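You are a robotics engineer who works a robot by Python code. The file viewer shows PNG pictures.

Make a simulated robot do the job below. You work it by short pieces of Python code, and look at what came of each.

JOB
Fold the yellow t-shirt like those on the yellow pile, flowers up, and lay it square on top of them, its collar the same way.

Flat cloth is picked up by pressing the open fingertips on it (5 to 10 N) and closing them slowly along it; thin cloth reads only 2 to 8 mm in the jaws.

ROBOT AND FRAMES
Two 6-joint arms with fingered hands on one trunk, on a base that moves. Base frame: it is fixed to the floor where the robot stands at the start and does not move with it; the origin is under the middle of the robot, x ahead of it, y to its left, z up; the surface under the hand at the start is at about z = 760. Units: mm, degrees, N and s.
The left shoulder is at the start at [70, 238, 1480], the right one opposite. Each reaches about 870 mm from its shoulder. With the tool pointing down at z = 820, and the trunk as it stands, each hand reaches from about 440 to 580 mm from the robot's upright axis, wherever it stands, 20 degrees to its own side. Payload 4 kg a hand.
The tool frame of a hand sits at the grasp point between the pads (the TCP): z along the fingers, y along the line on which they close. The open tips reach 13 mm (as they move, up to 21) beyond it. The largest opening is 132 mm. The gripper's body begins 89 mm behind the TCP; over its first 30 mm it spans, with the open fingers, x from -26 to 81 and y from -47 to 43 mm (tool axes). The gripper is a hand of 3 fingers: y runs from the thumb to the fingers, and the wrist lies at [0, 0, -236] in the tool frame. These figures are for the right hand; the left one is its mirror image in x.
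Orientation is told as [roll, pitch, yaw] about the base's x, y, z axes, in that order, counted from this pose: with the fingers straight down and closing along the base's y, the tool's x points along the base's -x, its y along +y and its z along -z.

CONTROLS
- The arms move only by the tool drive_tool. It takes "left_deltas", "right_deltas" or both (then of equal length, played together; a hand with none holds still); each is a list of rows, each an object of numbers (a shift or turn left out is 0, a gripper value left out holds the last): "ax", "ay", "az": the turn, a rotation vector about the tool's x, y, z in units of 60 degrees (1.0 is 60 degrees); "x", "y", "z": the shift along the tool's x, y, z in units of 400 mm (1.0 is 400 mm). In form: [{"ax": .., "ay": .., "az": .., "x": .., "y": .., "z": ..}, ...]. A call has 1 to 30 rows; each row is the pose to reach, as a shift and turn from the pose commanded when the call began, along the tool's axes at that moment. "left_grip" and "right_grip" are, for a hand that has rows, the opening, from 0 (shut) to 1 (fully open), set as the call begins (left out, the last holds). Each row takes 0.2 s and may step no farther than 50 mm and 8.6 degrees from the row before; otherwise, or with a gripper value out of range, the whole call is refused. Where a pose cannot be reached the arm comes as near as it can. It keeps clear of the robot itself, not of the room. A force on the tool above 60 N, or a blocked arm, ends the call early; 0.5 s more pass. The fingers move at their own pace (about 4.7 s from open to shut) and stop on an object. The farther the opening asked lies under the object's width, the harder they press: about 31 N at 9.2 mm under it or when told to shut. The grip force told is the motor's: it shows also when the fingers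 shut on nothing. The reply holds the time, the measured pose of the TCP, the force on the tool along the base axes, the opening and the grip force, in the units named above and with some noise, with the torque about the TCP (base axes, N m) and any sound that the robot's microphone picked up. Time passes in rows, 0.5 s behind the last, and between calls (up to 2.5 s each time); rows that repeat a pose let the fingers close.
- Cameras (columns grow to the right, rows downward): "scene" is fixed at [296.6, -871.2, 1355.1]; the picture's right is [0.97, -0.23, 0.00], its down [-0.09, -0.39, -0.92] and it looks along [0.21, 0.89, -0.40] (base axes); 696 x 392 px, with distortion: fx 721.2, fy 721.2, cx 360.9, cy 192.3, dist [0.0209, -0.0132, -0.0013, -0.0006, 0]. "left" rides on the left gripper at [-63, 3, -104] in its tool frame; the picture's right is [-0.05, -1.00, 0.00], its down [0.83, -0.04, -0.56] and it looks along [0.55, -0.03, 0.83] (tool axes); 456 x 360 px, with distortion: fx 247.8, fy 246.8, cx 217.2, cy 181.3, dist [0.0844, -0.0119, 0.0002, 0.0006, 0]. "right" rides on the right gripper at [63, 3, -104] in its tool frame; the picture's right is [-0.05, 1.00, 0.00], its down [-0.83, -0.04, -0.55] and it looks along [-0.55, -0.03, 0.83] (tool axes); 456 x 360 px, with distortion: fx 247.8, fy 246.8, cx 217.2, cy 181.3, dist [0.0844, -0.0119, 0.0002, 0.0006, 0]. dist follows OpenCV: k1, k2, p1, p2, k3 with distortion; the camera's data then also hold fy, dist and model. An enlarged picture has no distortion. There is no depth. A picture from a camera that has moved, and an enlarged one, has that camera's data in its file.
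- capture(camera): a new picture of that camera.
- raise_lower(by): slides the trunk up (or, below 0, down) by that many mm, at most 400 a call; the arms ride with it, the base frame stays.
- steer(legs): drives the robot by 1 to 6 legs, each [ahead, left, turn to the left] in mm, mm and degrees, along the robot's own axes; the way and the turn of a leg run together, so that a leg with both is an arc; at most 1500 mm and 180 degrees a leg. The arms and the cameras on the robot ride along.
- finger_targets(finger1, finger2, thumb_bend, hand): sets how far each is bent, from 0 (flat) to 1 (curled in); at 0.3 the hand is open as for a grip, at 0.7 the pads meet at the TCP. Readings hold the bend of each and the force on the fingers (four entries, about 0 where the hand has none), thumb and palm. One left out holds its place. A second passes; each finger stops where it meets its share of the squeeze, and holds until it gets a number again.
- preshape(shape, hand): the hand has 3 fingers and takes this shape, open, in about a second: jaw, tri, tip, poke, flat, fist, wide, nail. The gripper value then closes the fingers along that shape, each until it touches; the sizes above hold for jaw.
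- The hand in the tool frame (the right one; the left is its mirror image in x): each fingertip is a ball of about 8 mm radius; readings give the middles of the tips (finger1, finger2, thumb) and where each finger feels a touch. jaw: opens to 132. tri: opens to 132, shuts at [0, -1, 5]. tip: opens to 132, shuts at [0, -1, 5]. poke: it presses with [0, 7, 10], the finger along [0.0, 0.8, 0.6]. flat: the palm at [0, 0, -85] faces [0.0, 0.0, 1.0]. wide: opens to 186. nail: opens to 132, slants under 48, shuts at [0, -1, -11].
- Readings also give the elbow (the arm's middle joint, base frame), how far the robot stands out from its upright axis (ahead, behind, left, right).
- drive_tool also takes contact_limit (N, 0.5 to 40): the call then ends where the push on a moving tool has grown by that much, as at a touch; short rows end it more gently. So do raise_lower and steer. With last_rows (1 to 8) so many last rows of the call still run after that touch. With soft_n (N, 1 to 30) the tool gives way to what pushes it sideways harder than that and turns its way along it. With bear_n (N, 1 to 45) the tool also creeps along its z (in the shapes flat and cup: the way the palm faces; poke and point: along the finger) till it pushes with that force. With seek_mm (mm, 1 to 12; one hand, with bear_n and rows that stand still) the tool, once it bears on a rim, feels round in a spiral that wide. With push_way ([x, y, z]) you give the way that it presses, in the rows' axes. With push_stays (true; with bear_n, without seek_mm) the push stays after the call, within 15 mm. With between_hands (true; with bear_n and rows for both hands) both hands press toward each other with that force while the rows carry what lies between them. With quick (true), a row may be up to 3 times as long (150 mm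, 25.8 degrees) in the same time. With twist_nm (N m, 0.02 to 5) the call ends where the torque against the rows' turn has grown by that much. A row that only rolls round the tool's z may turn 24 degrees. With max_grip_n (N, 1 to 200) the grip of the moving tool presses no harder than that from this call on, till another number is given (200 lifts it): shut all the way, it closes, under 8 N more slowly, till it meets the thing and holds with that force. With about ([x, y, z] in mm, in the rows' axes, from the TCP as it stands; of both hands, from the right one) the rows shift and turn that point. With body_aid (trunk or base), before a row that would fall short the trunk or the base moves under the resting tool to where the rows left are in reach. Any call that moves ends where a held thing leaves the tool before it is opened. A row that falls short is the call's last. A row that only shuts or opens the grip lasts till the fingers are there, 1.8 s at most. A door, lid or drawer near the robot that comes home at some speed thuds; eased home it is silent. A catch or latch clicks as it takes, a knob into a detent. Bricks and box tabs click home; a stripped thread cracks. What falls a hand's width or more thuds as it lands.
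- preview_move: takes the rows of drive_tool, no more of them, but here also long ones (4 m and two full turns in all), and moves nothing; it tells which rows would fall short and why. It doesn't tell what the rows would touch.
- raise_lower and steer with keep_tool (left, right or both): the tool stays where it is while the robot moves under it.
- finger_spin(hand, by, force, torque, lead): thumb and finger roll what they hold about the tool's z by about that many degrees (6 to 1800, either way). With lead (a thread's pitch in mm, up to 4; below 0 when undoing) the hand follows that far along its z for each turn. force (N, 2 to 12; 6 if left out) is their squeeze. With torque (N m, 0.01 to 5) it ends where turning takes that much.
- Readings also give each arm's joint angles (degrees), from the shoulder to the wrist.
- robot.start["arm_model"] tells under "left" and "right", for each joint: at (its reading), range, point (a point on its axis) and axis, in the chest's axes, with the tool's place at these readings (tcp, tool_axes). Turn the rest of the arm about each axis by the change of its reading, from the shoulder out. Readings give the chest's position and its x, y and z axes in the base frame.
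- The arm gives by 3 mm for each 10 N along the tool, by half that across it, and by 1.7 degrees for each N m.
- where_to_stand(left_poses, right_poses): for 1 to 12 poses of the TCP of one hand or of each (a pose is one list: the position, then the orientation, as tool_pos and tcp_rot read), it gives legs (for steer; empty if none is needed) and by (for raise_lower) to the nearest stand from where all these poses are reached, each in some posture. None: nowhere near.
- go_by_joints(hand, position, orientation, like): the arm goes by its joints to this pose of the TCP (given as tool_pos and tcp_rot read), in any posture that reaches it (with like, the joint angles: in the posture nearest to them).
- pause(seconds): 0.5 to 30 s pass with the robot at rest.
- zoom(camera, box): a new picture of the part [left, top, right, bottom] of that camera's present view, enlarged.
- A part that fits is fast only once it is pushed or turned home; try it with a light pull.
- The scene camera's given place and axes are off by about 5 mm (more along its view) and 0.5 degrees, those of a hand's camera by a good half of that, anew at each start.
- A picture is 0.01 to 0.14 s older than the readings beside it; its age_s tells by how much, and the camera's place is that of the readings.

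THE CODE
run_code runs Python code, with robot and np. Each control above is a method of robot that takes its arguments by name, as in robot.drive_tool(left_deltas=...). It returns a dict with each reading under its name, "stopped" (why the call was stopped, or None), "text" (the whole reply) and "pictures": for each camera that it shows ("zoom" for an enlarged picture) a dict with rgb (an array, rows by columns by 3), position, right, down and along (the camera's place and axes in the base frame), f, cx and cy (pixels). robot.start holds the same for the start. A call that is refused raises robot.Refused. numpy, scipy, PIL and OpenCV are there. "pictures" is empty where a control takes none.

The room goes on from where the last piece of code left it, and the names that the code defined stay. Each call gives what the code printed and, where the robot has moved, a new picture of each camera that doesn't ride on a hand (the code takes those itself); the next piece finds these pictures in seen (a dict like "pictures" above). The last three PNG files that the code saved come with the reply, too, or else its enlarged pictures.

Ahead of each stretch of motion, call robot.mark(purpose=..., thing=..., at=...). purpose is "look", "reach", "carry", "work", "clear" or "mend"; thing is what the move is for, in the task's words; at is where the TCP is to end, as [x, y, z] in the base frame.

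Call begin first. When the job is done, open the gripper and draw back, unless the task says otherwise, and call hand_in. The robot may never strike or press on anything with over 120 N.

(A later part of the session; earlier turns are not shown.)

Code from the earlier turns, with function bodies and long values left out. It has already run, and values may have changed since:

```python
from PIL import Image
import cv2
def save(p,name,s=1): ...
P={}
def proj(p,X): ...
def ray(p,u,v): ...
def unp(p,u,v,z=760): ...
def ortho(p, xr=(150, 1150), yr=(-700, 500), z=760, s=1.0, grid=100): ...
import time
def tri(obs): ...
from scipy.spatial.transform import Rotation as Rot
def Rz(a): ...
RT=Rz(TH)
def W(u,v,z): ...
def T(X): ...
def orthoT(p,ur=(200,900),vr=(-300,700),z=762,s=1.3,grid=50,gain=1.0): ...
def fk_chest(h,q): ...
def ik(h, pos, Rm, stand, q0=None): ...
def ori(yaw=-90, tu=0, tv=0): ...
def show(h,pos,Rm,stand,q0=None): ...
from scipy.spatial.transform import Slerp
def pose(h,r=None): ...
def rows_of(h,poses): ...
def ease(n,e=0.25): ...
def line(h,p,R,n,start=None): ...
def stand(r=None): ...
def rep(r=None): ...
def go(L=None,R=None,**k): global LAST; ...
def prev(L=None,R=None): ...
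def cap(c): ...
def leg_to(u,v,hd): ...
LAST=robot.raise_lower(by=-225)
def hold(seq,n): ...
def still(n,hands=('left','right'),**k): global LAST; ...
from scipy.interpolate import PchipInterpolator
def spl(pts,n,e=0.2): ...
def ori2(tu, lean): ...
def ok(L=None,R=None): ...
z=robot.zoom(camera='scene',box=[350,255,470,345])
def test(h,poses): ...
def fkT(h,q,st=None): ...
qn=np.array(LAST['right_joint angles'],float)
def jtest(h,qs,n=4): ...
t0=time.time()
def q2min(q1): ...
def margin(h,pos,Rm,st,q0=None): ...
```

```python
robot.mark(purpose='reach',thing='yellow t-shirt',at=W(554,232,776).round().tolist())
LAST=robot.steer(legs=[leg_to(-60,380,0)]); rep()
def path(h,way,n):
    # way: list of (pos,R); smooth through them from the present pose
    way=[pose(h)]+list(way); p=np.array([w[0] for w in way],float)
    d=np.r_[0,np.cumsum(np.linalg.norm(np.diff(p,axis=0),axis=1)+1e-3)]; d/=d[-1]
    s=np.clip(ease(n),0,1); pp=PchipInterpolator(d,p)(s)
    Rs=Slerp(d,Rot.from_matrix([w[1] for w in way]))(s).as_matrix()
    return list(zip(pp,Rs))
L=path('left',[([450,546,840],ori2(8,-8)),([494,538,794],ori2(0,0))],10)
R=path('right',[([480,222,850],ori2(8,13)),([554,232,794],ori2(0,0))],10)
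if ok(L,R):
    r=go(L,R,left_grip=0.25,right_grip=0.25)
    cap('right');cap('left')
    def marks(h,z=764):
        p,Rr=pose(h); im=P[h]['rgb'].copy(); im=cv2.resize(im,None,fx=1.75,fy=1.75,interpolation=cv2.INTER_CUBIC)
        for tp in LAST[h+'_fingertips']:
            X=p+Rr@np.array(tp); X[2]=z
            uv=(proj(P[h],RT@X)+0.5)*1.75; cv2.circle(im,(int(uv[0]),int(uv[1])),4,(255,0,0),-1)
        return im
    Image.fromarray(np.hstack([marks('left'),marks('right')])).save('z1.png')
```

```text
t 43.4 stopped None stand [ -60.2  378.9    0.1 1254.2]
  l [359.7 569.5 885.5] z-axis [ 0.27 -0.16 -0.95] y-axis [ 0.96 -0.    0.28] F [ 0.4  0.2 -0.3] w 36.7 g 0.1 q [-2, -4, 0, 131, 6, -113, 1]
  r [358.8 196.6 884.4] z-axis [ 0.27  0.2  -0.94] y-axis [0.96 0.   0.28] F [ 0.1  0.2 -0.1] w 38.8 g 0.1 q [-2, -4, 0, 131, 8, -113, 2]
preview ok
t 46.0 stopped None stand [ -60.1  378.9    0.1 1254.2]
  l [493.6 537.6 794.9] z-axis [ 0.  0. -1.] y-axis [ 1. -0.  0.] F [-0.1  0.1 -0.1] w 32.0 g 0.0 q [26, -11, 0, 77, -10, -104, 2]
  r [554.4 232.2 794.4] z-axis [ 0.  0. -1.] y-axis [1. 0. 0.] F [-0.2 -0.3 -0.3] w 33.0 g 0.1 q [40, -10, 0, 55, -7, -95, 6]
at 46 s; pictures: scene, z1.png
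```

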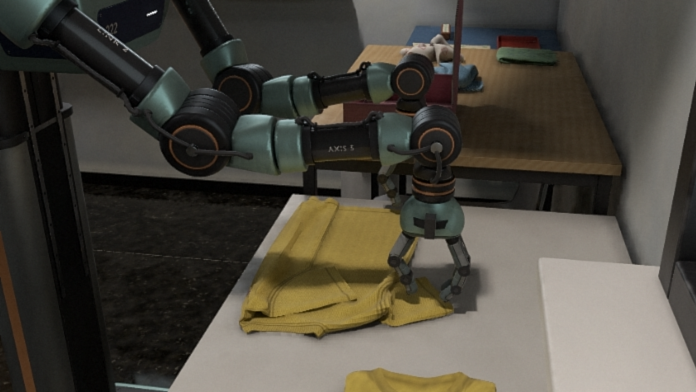

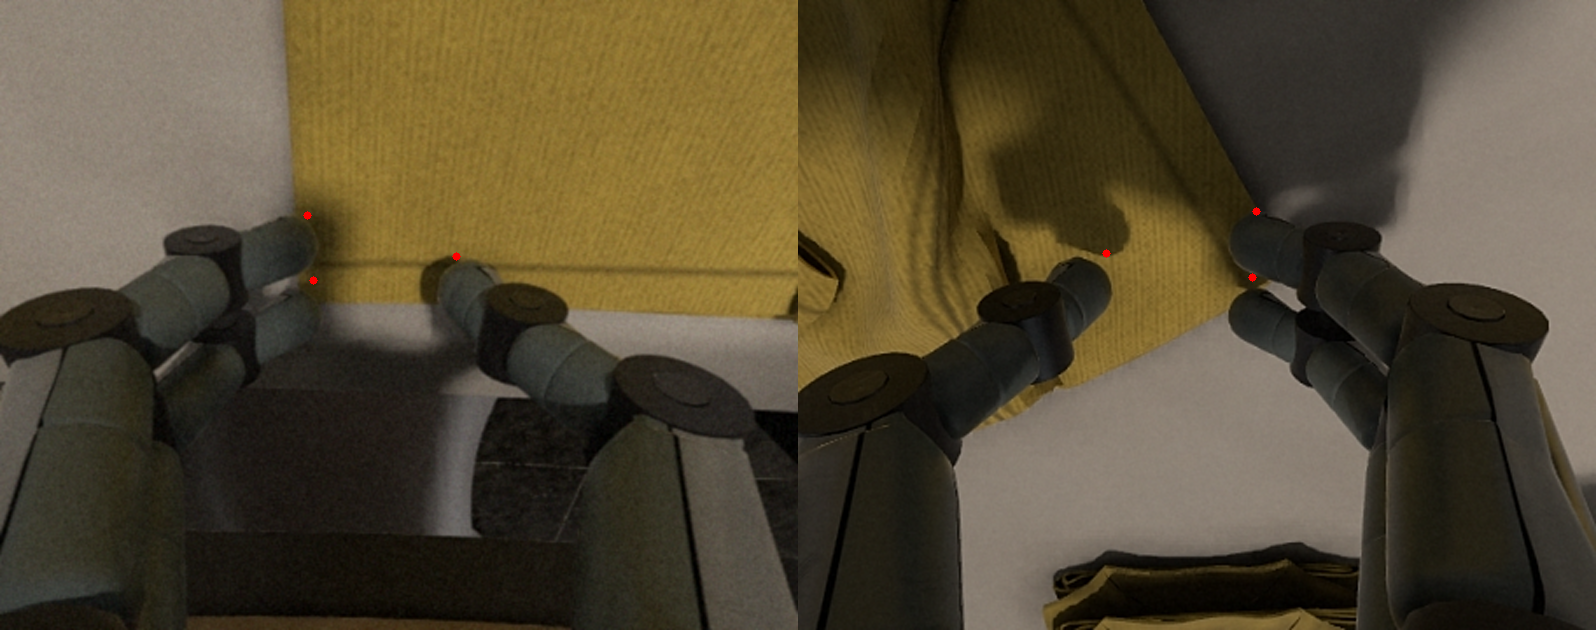

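```python
L=hold(line('left',[493.6,537.6,784],ori(),3),5); R=hold(line('right',[549.5,231.5,784],ori(),3),5)
r=go(L,R,bear_n=7)
r=still(8,left_grip=0,right_grip=0,bear_n=7)
def both(name='z1.png'):
    cap('right');cap('left')
    Image.fromarray(np.hstack([P['left']['rgb'],P['right']['rgb']])).resize((1596,630),Image.LANCZOS).save(name)
both()
z=robot.zoom(camera='scene',box=[200,170,520,370]); save(z['pictures']['zoom'],'z2.png',2)
```

```text
t 48.1 stopped None stand [ -60.1  378.9    0.1 1254.2]
  l [494.2 537.9 775.2] z-axis [ 0.01 -0.01 -1.  ] y-axis [1.   0.   0.01] F [-0.5  0.5  6.2] w 34.0 g 0.1 q [26, -10, 0, 74, -9, -100, 3]
  r [550.4 231.3 775.6] z-axis [ 0.01 -0.   -1.  ] y-axis [1.   0.   0.01] F [-0.6 -0.2  7.7] w 32.6 g 0.1 q [39, -10, 0, 53, -8, -92, 6]
t 51.8 stopped None stand [ -60.1  378.8    0.1 1254.2]
  l [494.6 537.6 775.1] z-axis [ 0.01 -0.01 -1.  ] y-axis [ 1.   -0.    0.01] F [-0.7  0.4  7.6] w 0.0 g 31.2 q [26, -10, 0, 74, -9, -100, 3]
  r [550.  230.9 775.5] z-axis [ 0.01 -0.01 -1.  ] y-axis [1.   0.   0.01] F [-0.7 -0.3  7.4] w 0.0 g 30.7 q [39, -10, 0, 53, -8, -92, 6]
at 52 s; pictures: scene, z1.png, z2.png
```

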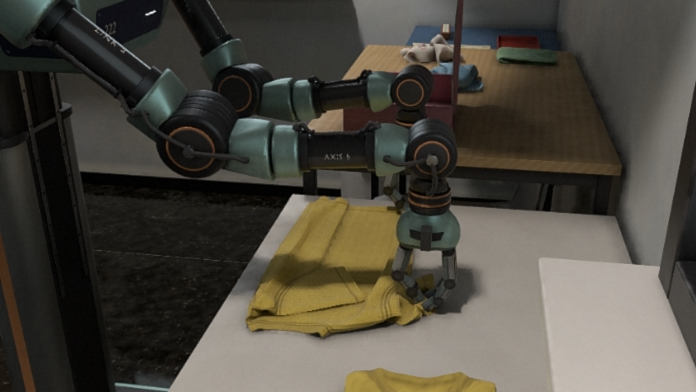

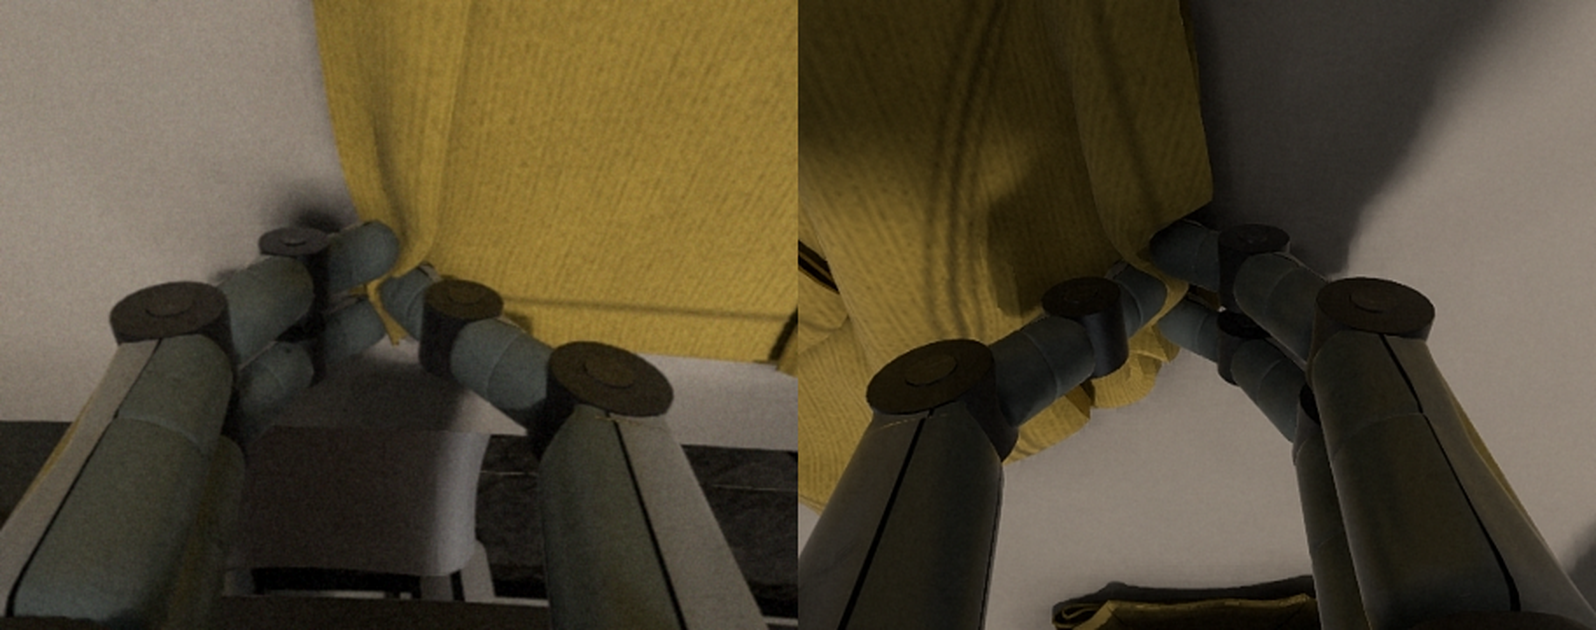

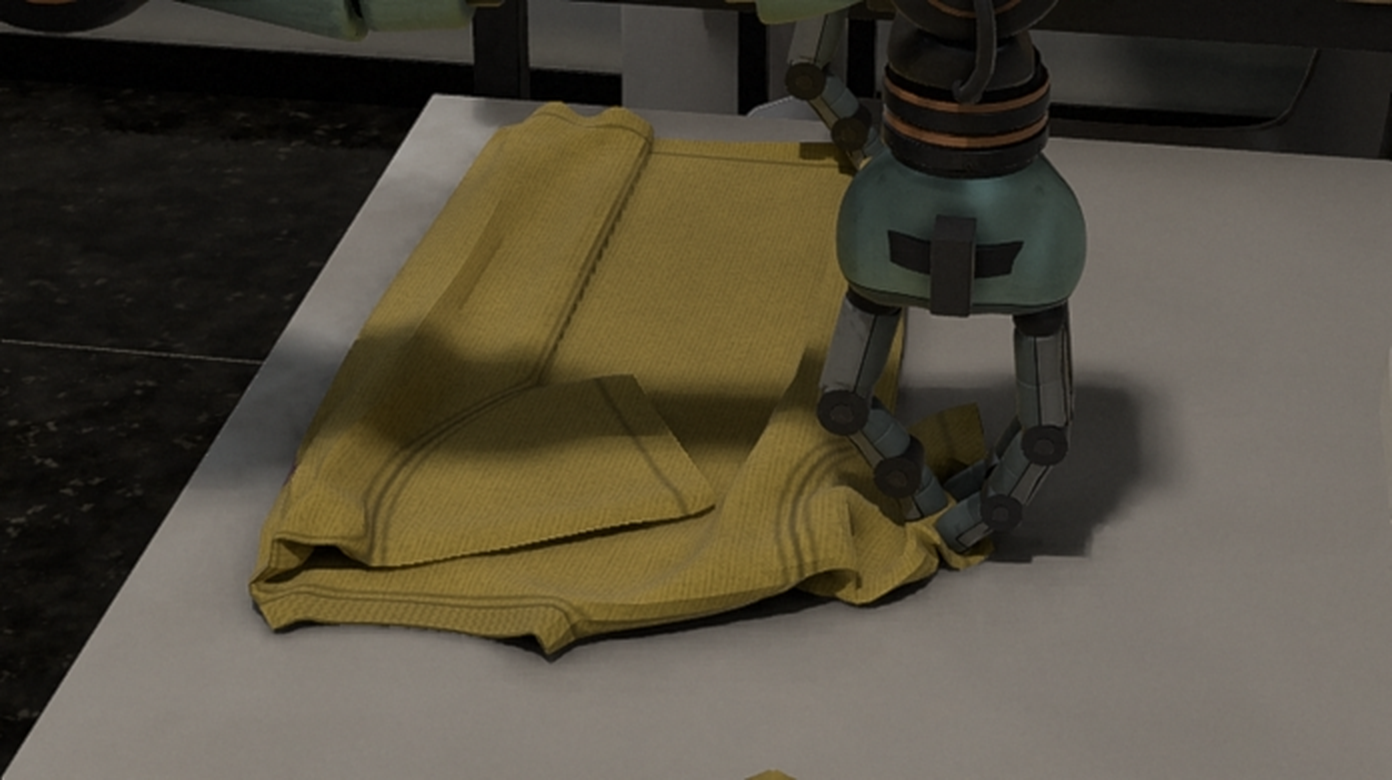

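```python
Image.fromarray(orthoT(cap('scene'),ur=(230,650),vr=(30,650),z=765,s=1.8,gain=1.2)).save('z3.png')
robot.mark(purpose='work',thing='yellow t-shirt',at=W(350,231,787).round().tolist())
L=path('left',[([492,538,797],ori2(2,-2)),([468,538,826],ori2(10,-7))],11)
R=path('right',[([541,231,825],ori2(3,5)),([470,230,890],ori2(17,15))],11)
if ok(L,R):
    r=go(L,R); both()
    z=robot.zoom(camera='scene',box=[200,170,520,370]); save(z['pictures']['zoom'],'z2.png',2)
```

```text
preview ok
t 54.5 stopped None stand [ -60.1  378.9    0.1 1254.2]
  l [467.7 537.8 822.4] z-axis [ 0.16 -0.12 -0.98] y-axis [0.99 0.   0.16] F [ 0.1 -0.4 -0.2] w 0.0 g 30.7 q [16, -9, 0, 97, -2, -104, 0]
  r [470.1 230.  887.3] z-axis [ 0.28  0.26 -0.93] y-axis [ 0.96 -0.01  0.28] F [-0.   0.1 -0.3] w 0.0 g 31.0 q [15, -7, 0, 109, 8, -107, 3]
at 55 s; pictures: scene, z3.png, z1.png, z2.png
```

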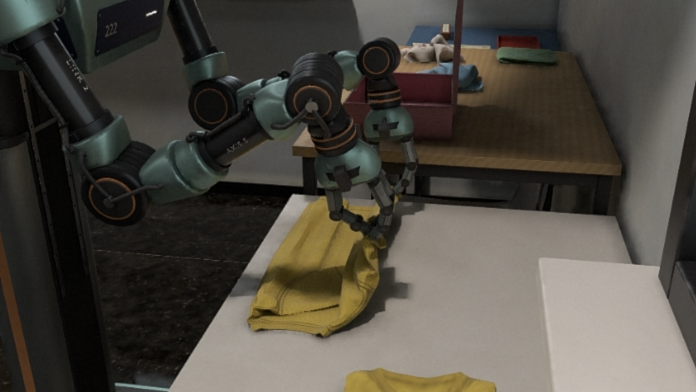

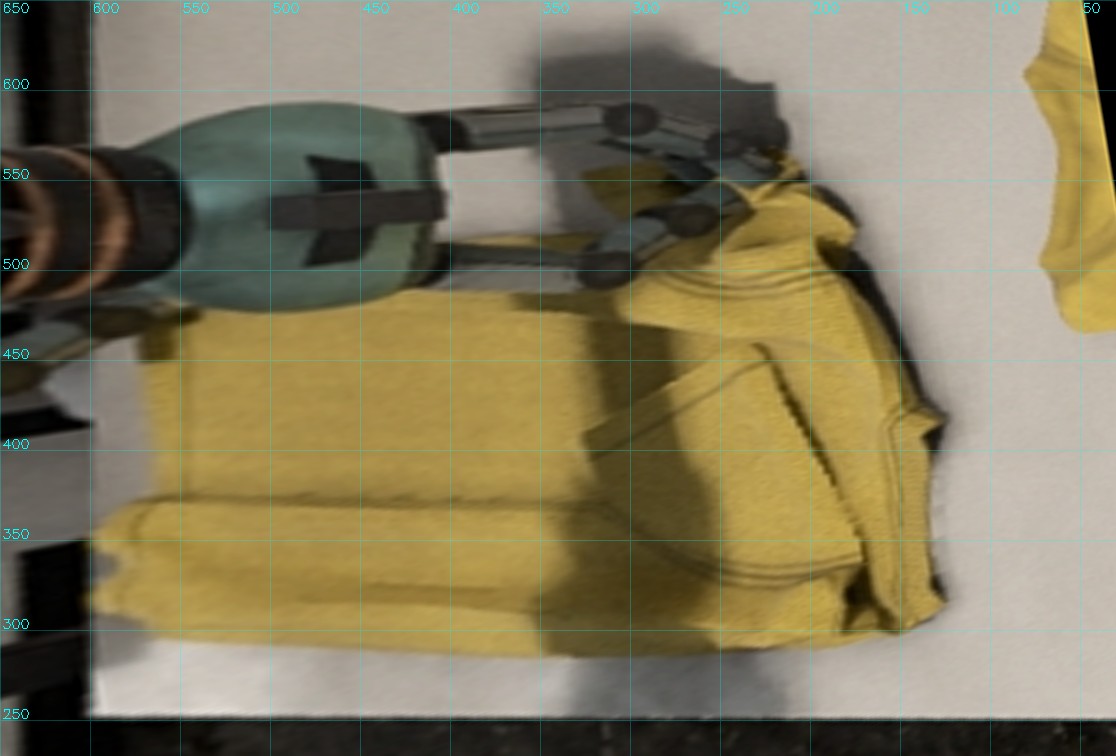

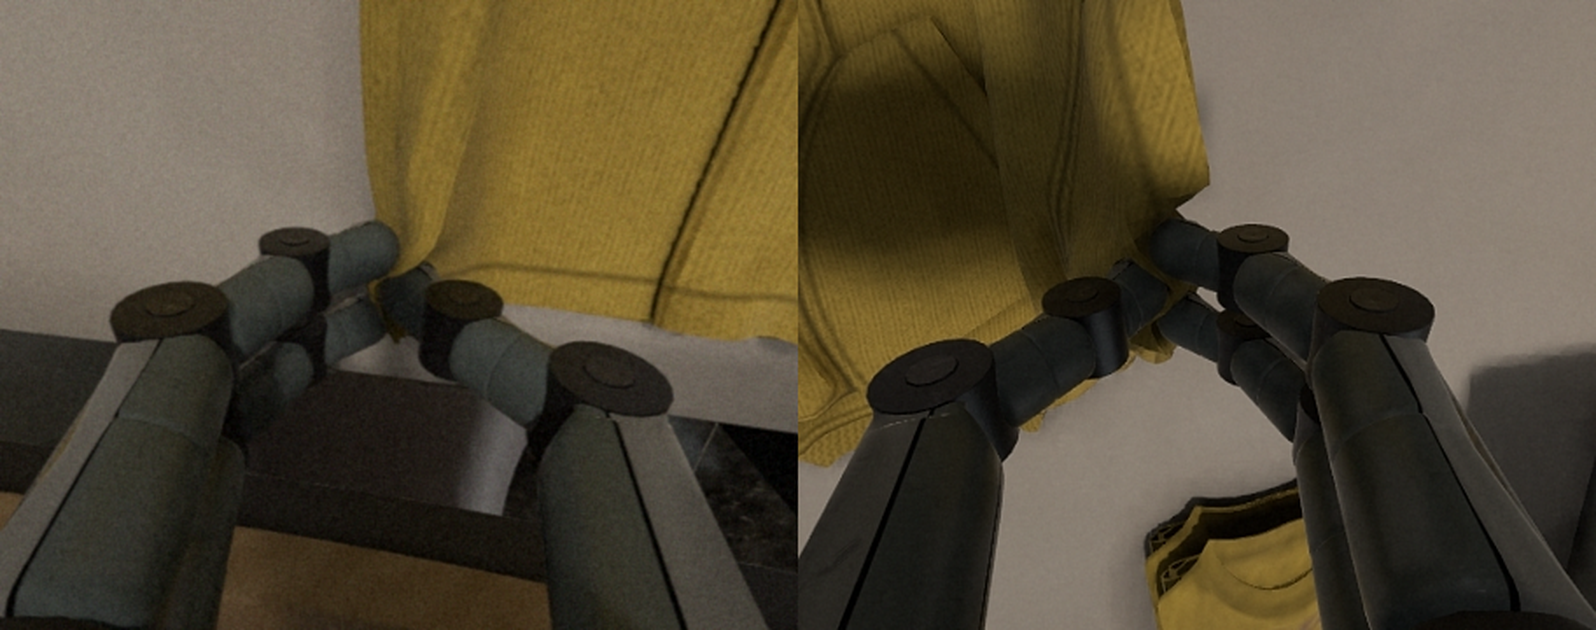

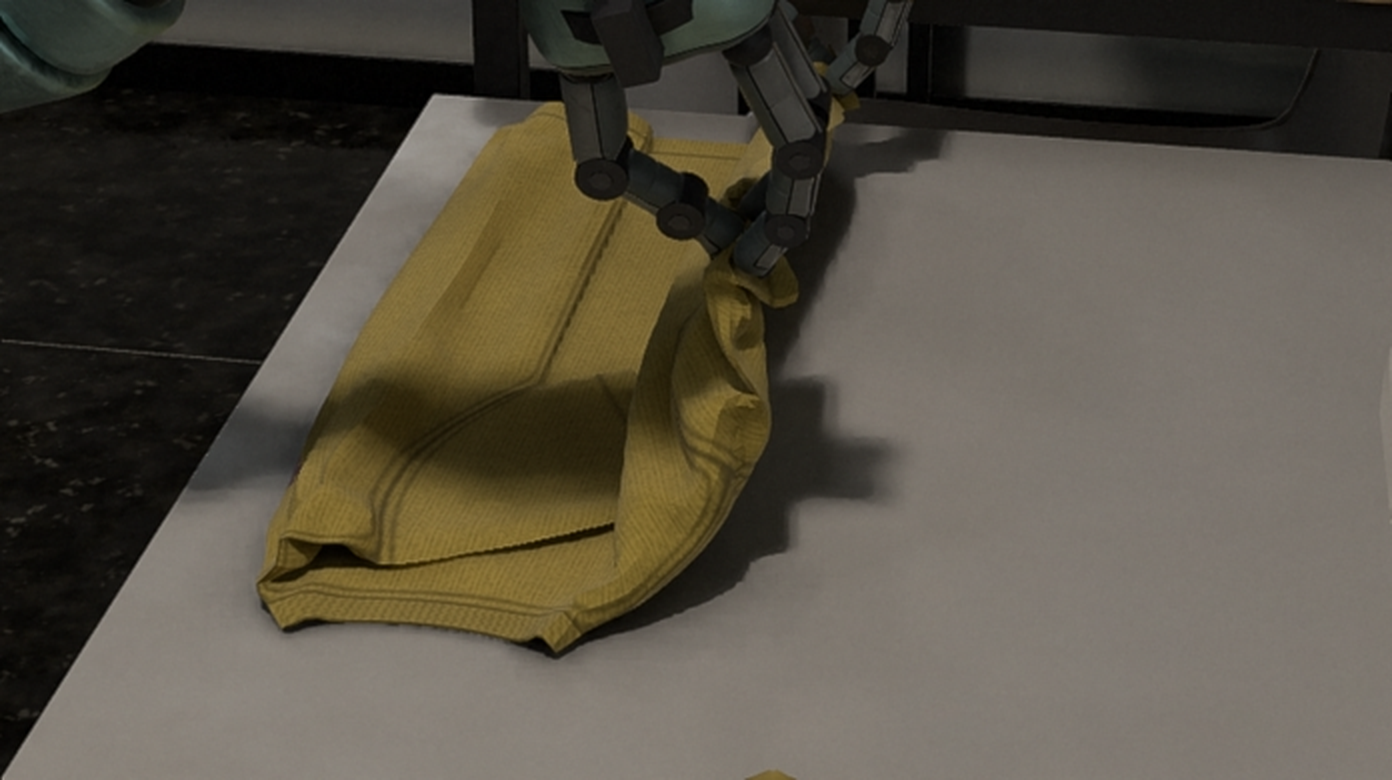

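```python
z=robot.zoom(camera='scene',box=[305,225,425,345]); save(z['pictures']['zoom'],'z1.png',2)
Image.fromarray(orthoT(cap('scene'),ur=(230,650),vr=(30,650),z=765,s=1.8,gain=1.2)).save('z3.png')
z=robot.zoom(camera='right',box=[40,0,300,270]); save(z['pictures']['zoom'],'z2.png',2.2)
```

```text
at 55 s; pictures: z1.png, z3.png, z2.png
```

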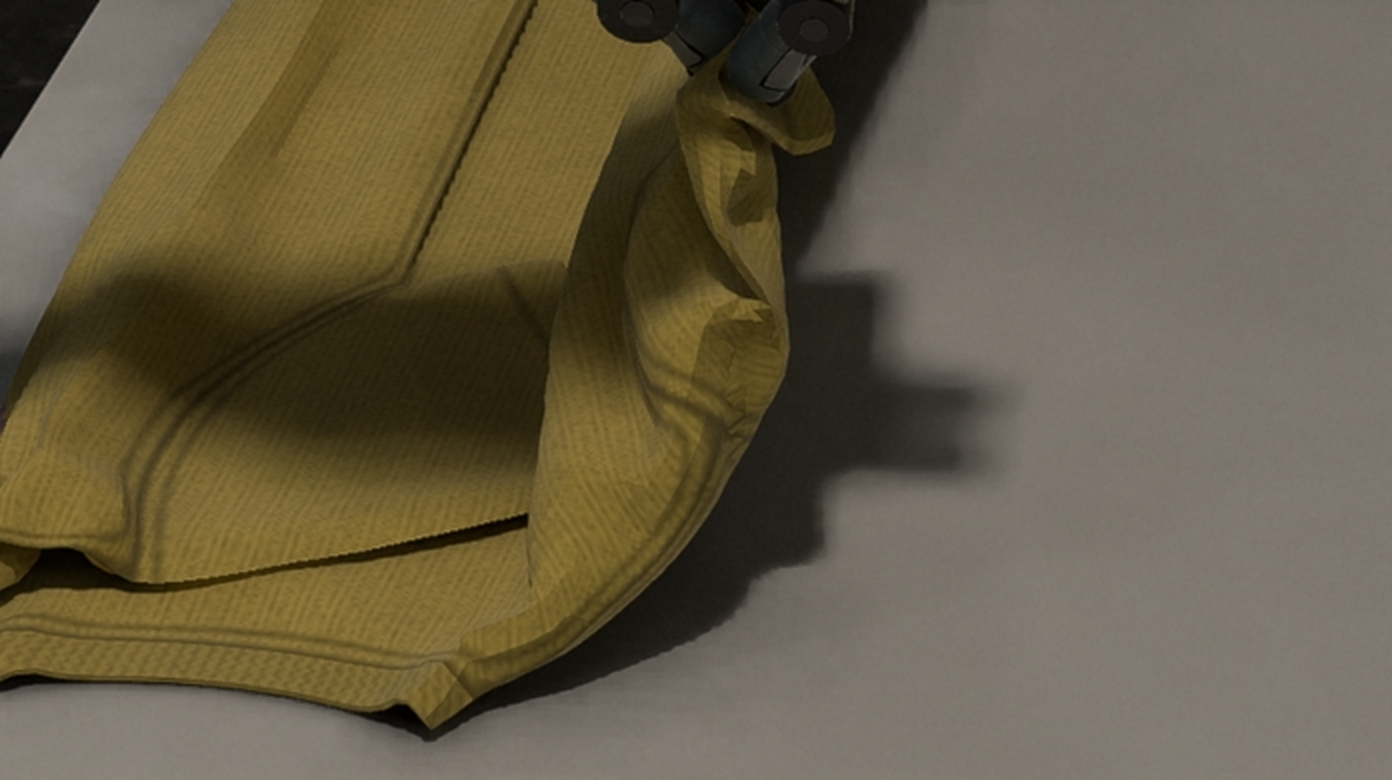

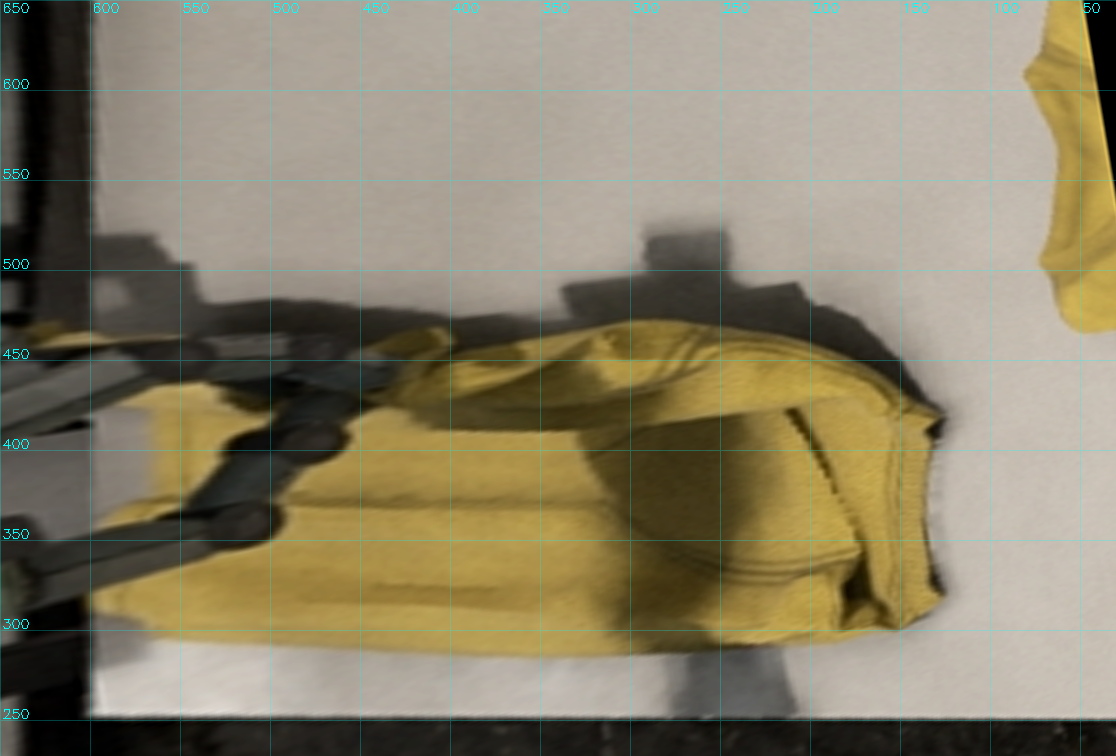

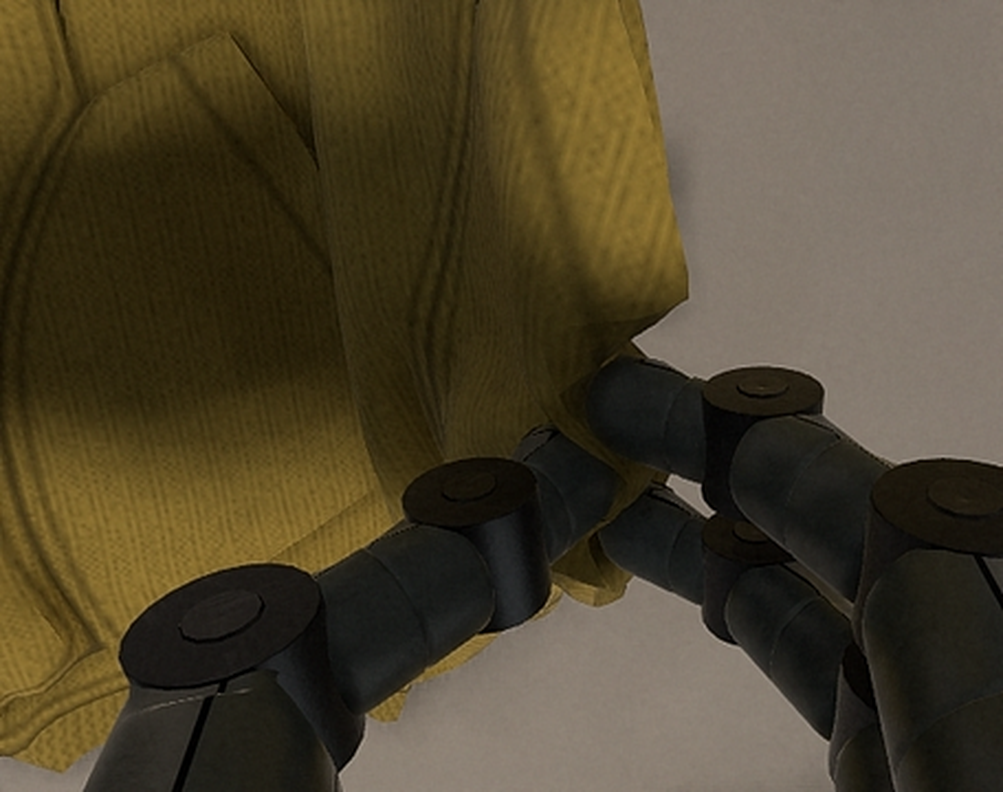

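```python
L=path('left',[([445,538,813],ori2(12,-8)),([421,538,788],ori2(12,-8))],10)
R=path('right',[([415,230,853],ori2(17,16)),([362,230,793],ori2(12,17))],10)
if ok(L,R):
    r=go(L,R); both()
    z=robot.zoom(camera='scene',box=[200,170,520,370]); save(z['pictures']['zoom'],'z2.png',2)
    Image.fromarray(orthoT(cap('scene'),ur=(230,650),vr=(30,650),z=767,s=1.8,gain=1.2)).save('z3.png')
```

```text
preview ok
t 57.1 stopped None stand [ -60.1  378.9    0.1 1254.2]
  l [421.  538.3 788.3] z-axis [ 0.21 -0.14 -0.97] y-axis [0.98 0.   0.21] F [ 0.1 -0.3 -0.1] w 0.0 g 30.8 q [4, -10, 0, 105, -2, -97, -2]
  r [361.4 230.5 792.7] z-axis [ 0.2   0.29 -0.93] y-axis [0.98 0.   0.21] F [-0.1  0.2  0.2] w 0.0 g 30.8 q [-6, -6, 0, 116, 12, -98, 0]
at 57 s; pictures: scene, z1.png, z2.png, z3.png
```

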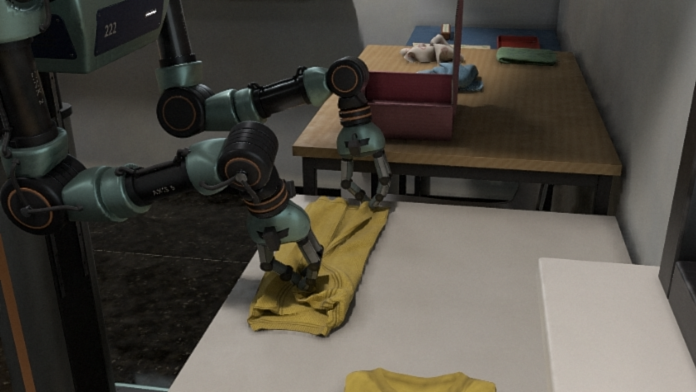

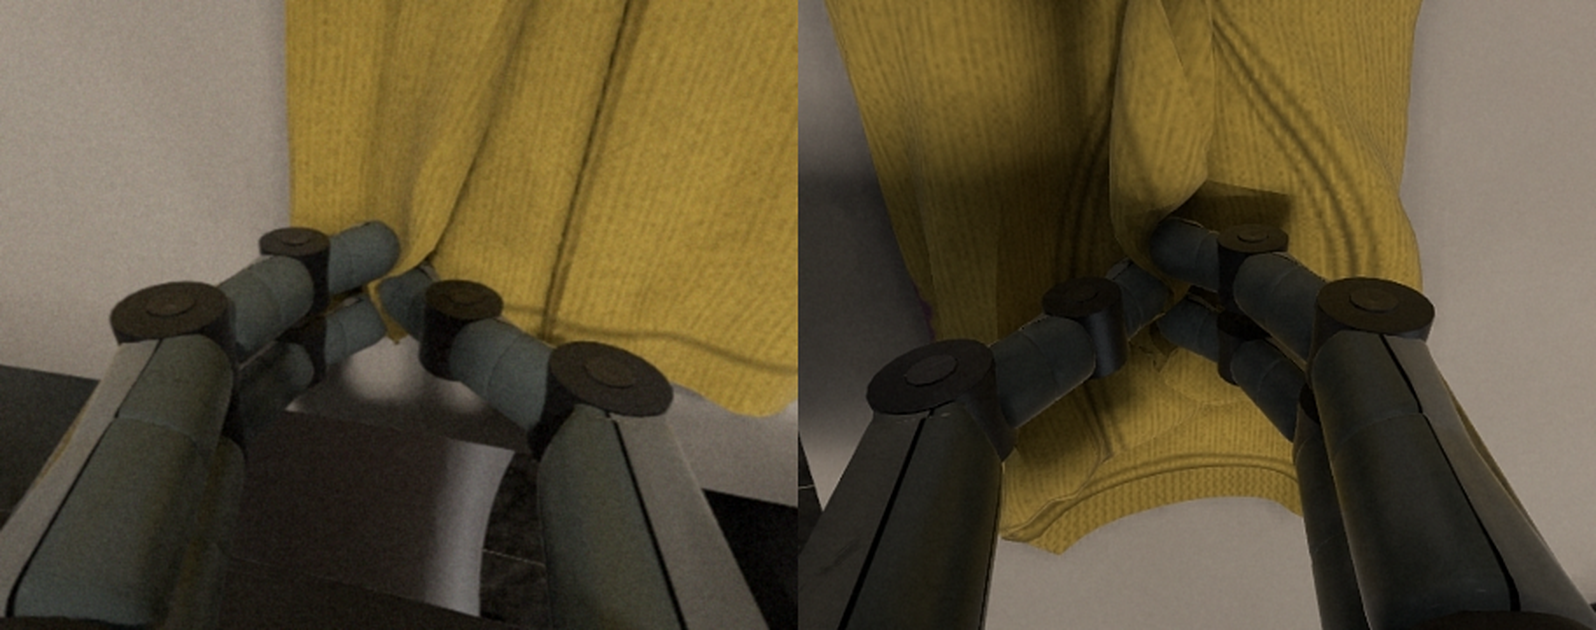

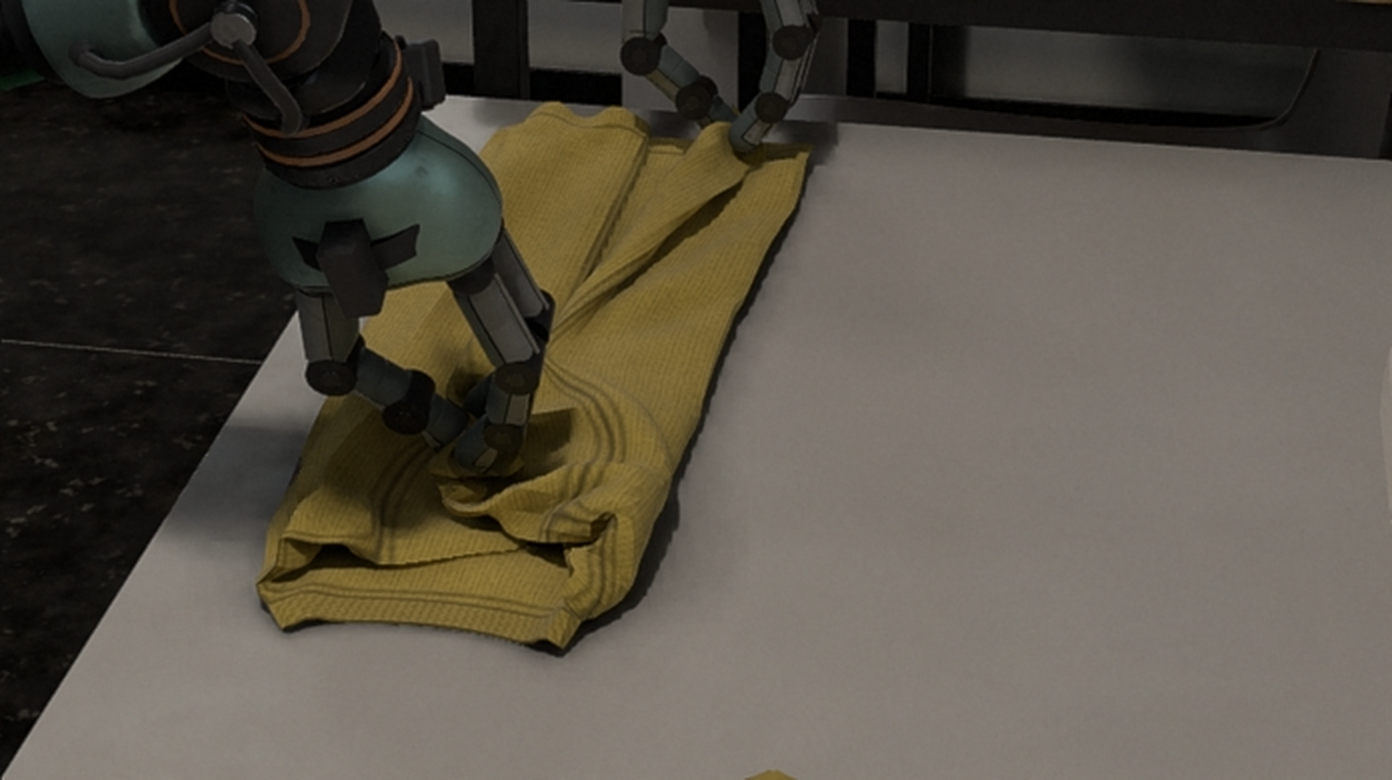

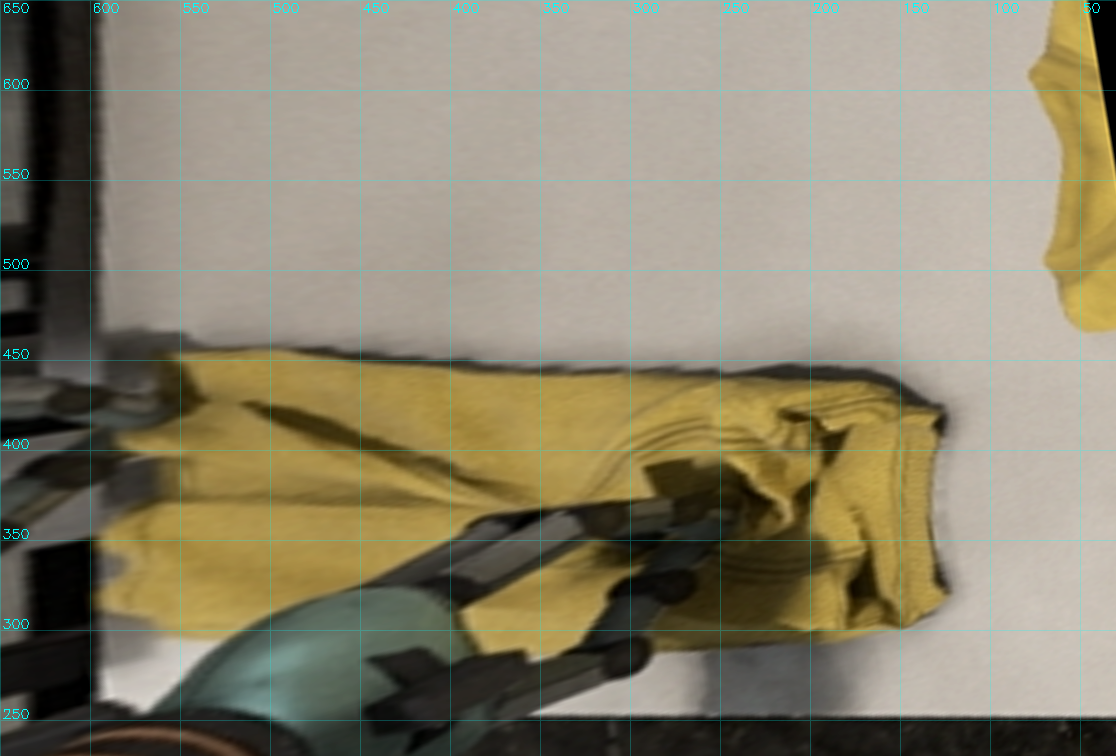

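```python
a=orthoT(P['right'],ur=(250,520),vr=(100,300),z=773,s=3,gain=1.4,grid=25)
b=orthoT(P['left'],ur=(250,520),vr=(450,620),z=767,s=3,gain=1.2,grid=25)
Image.fromarray(np.hstack([b,a])).save('z1.png')
z=robot.zoom(camera='scene',box=[240,255,380,345]); save(z['pictures']['zoom'],'z2.png',2)
```

```text
at 57 s; pictures: z1.png, z2.png
```

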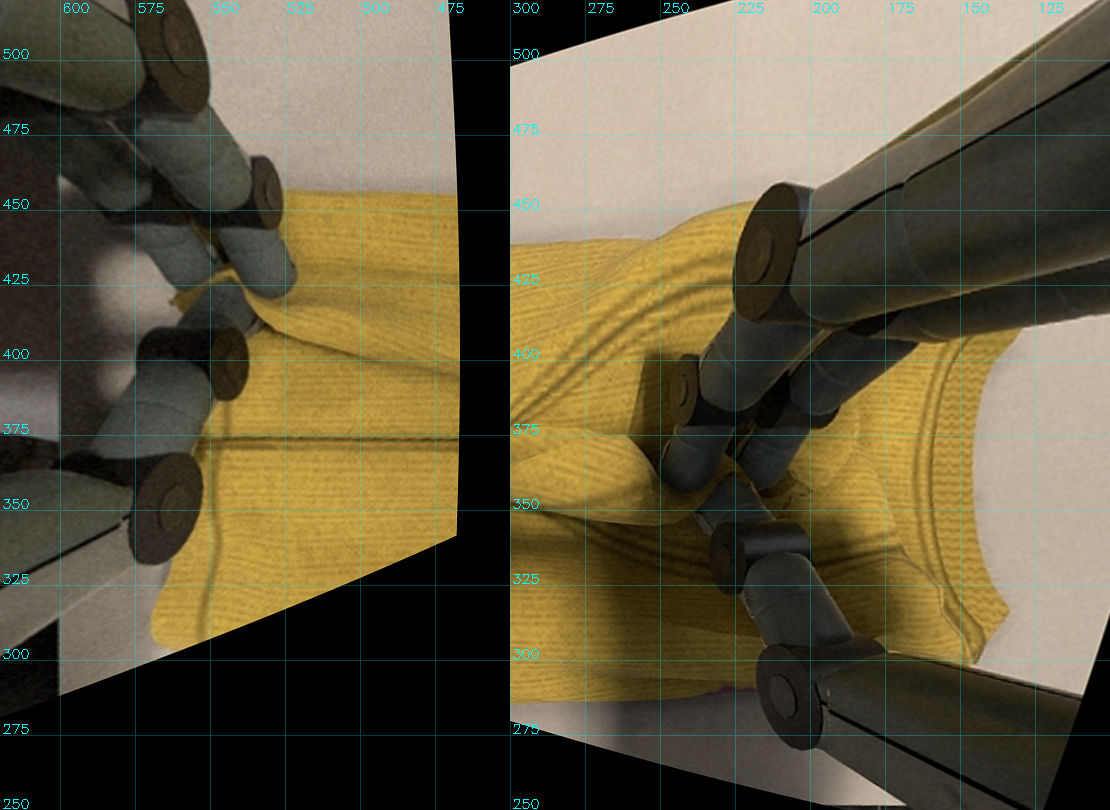

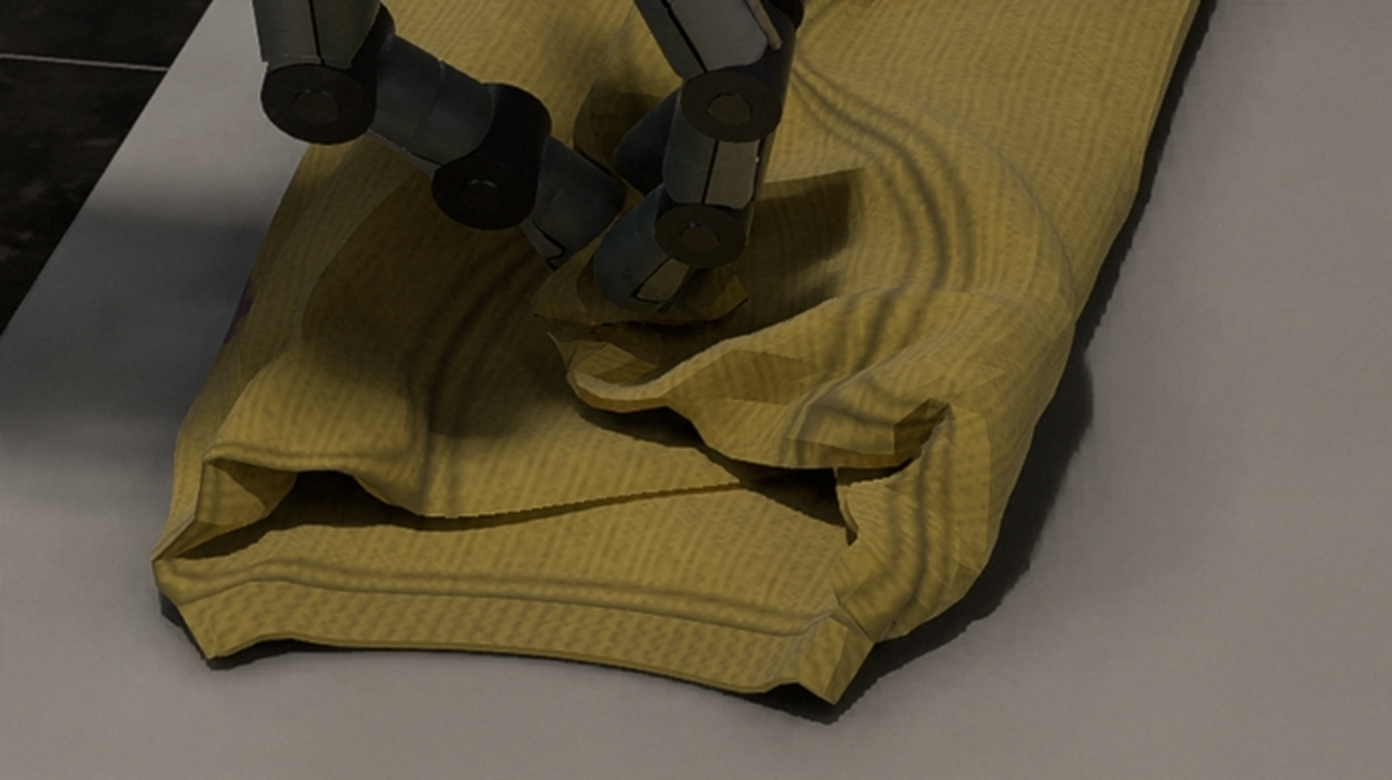

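```python
robot.mark(purpose='work',thing='yellow t-shirt',at=W(388,231,794).round().tolist())
L=path('left',[([440,538,806],ori2(12,-8)),([470,538,813],ori2(12,-7))],6)
R=path('right',[([400,230,835],ori2(14,16)),([455,231,858],ori2(16,15))],6)
S=np.array([0.2,0.45,0.68,0.86,0.96,1.0])
for s in S:
    L.append((np.array([470,538,813])*(1-s)+np.array([436,538,788])*s+[0,0,5*np.sin(np.pi*s)],ori2(12,-7.5)))
    R.append((np.array([455,231,858])*(1-s)+np.array([388,232,794])*s+[0,0,4*np.sin(np.pi*s)],ori2(16-4*s,15+1.5*s)))
if ok(L,R):
    r=go(L,R); cap('left'); cap('right')
    a=orthoT(P['right'],ur=(250,520),vr=(100,300),z=773,s=3,gain=1.4,grid=25)
    b=orthoT(P['left'],ur=(250,520),vr=(450,620),z=767,s=3,gain=1.2,grid=25)
    Image.fromarray(np.hstack([b,a])).save('z1.png')
    z=robot.zoom(camera='scene',box=[200,170,520,370]); save(z['pictures']['zoom'],'z2.png',2)
    Image.fromarray(orthoT(cap('scene'),ur=(230,650),vr=(30,650),z=767,s=1.8,gain=1.2)).save('z3.png')
```

```text
preview ok
t 60.0 stopped None stand [ -60.1  378.9    0.1 1254.2]
  l [436.4 538.1 788.2] z-axis [ 0.21 -0.13 -0.97] y-axis [ 0.98 -0.    0.21] F [ 0.1 -0.1 -0.1] w 0.0 g 31.3 q [7, -10, 0, 102, -2, -97, -1]
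  r [389.2 231.7 794.4] z-axis [ 0.2   0.28 -0.94] y-axis [ 0.98 -0.    0.21] F [-0.2  0.1  0. ] w 0.0 g 31.1 q [-1, -6, 0, 112, 10, -98, 0]
at 60 s; pictures: scene, z1.png, z2.png, z3.png
```

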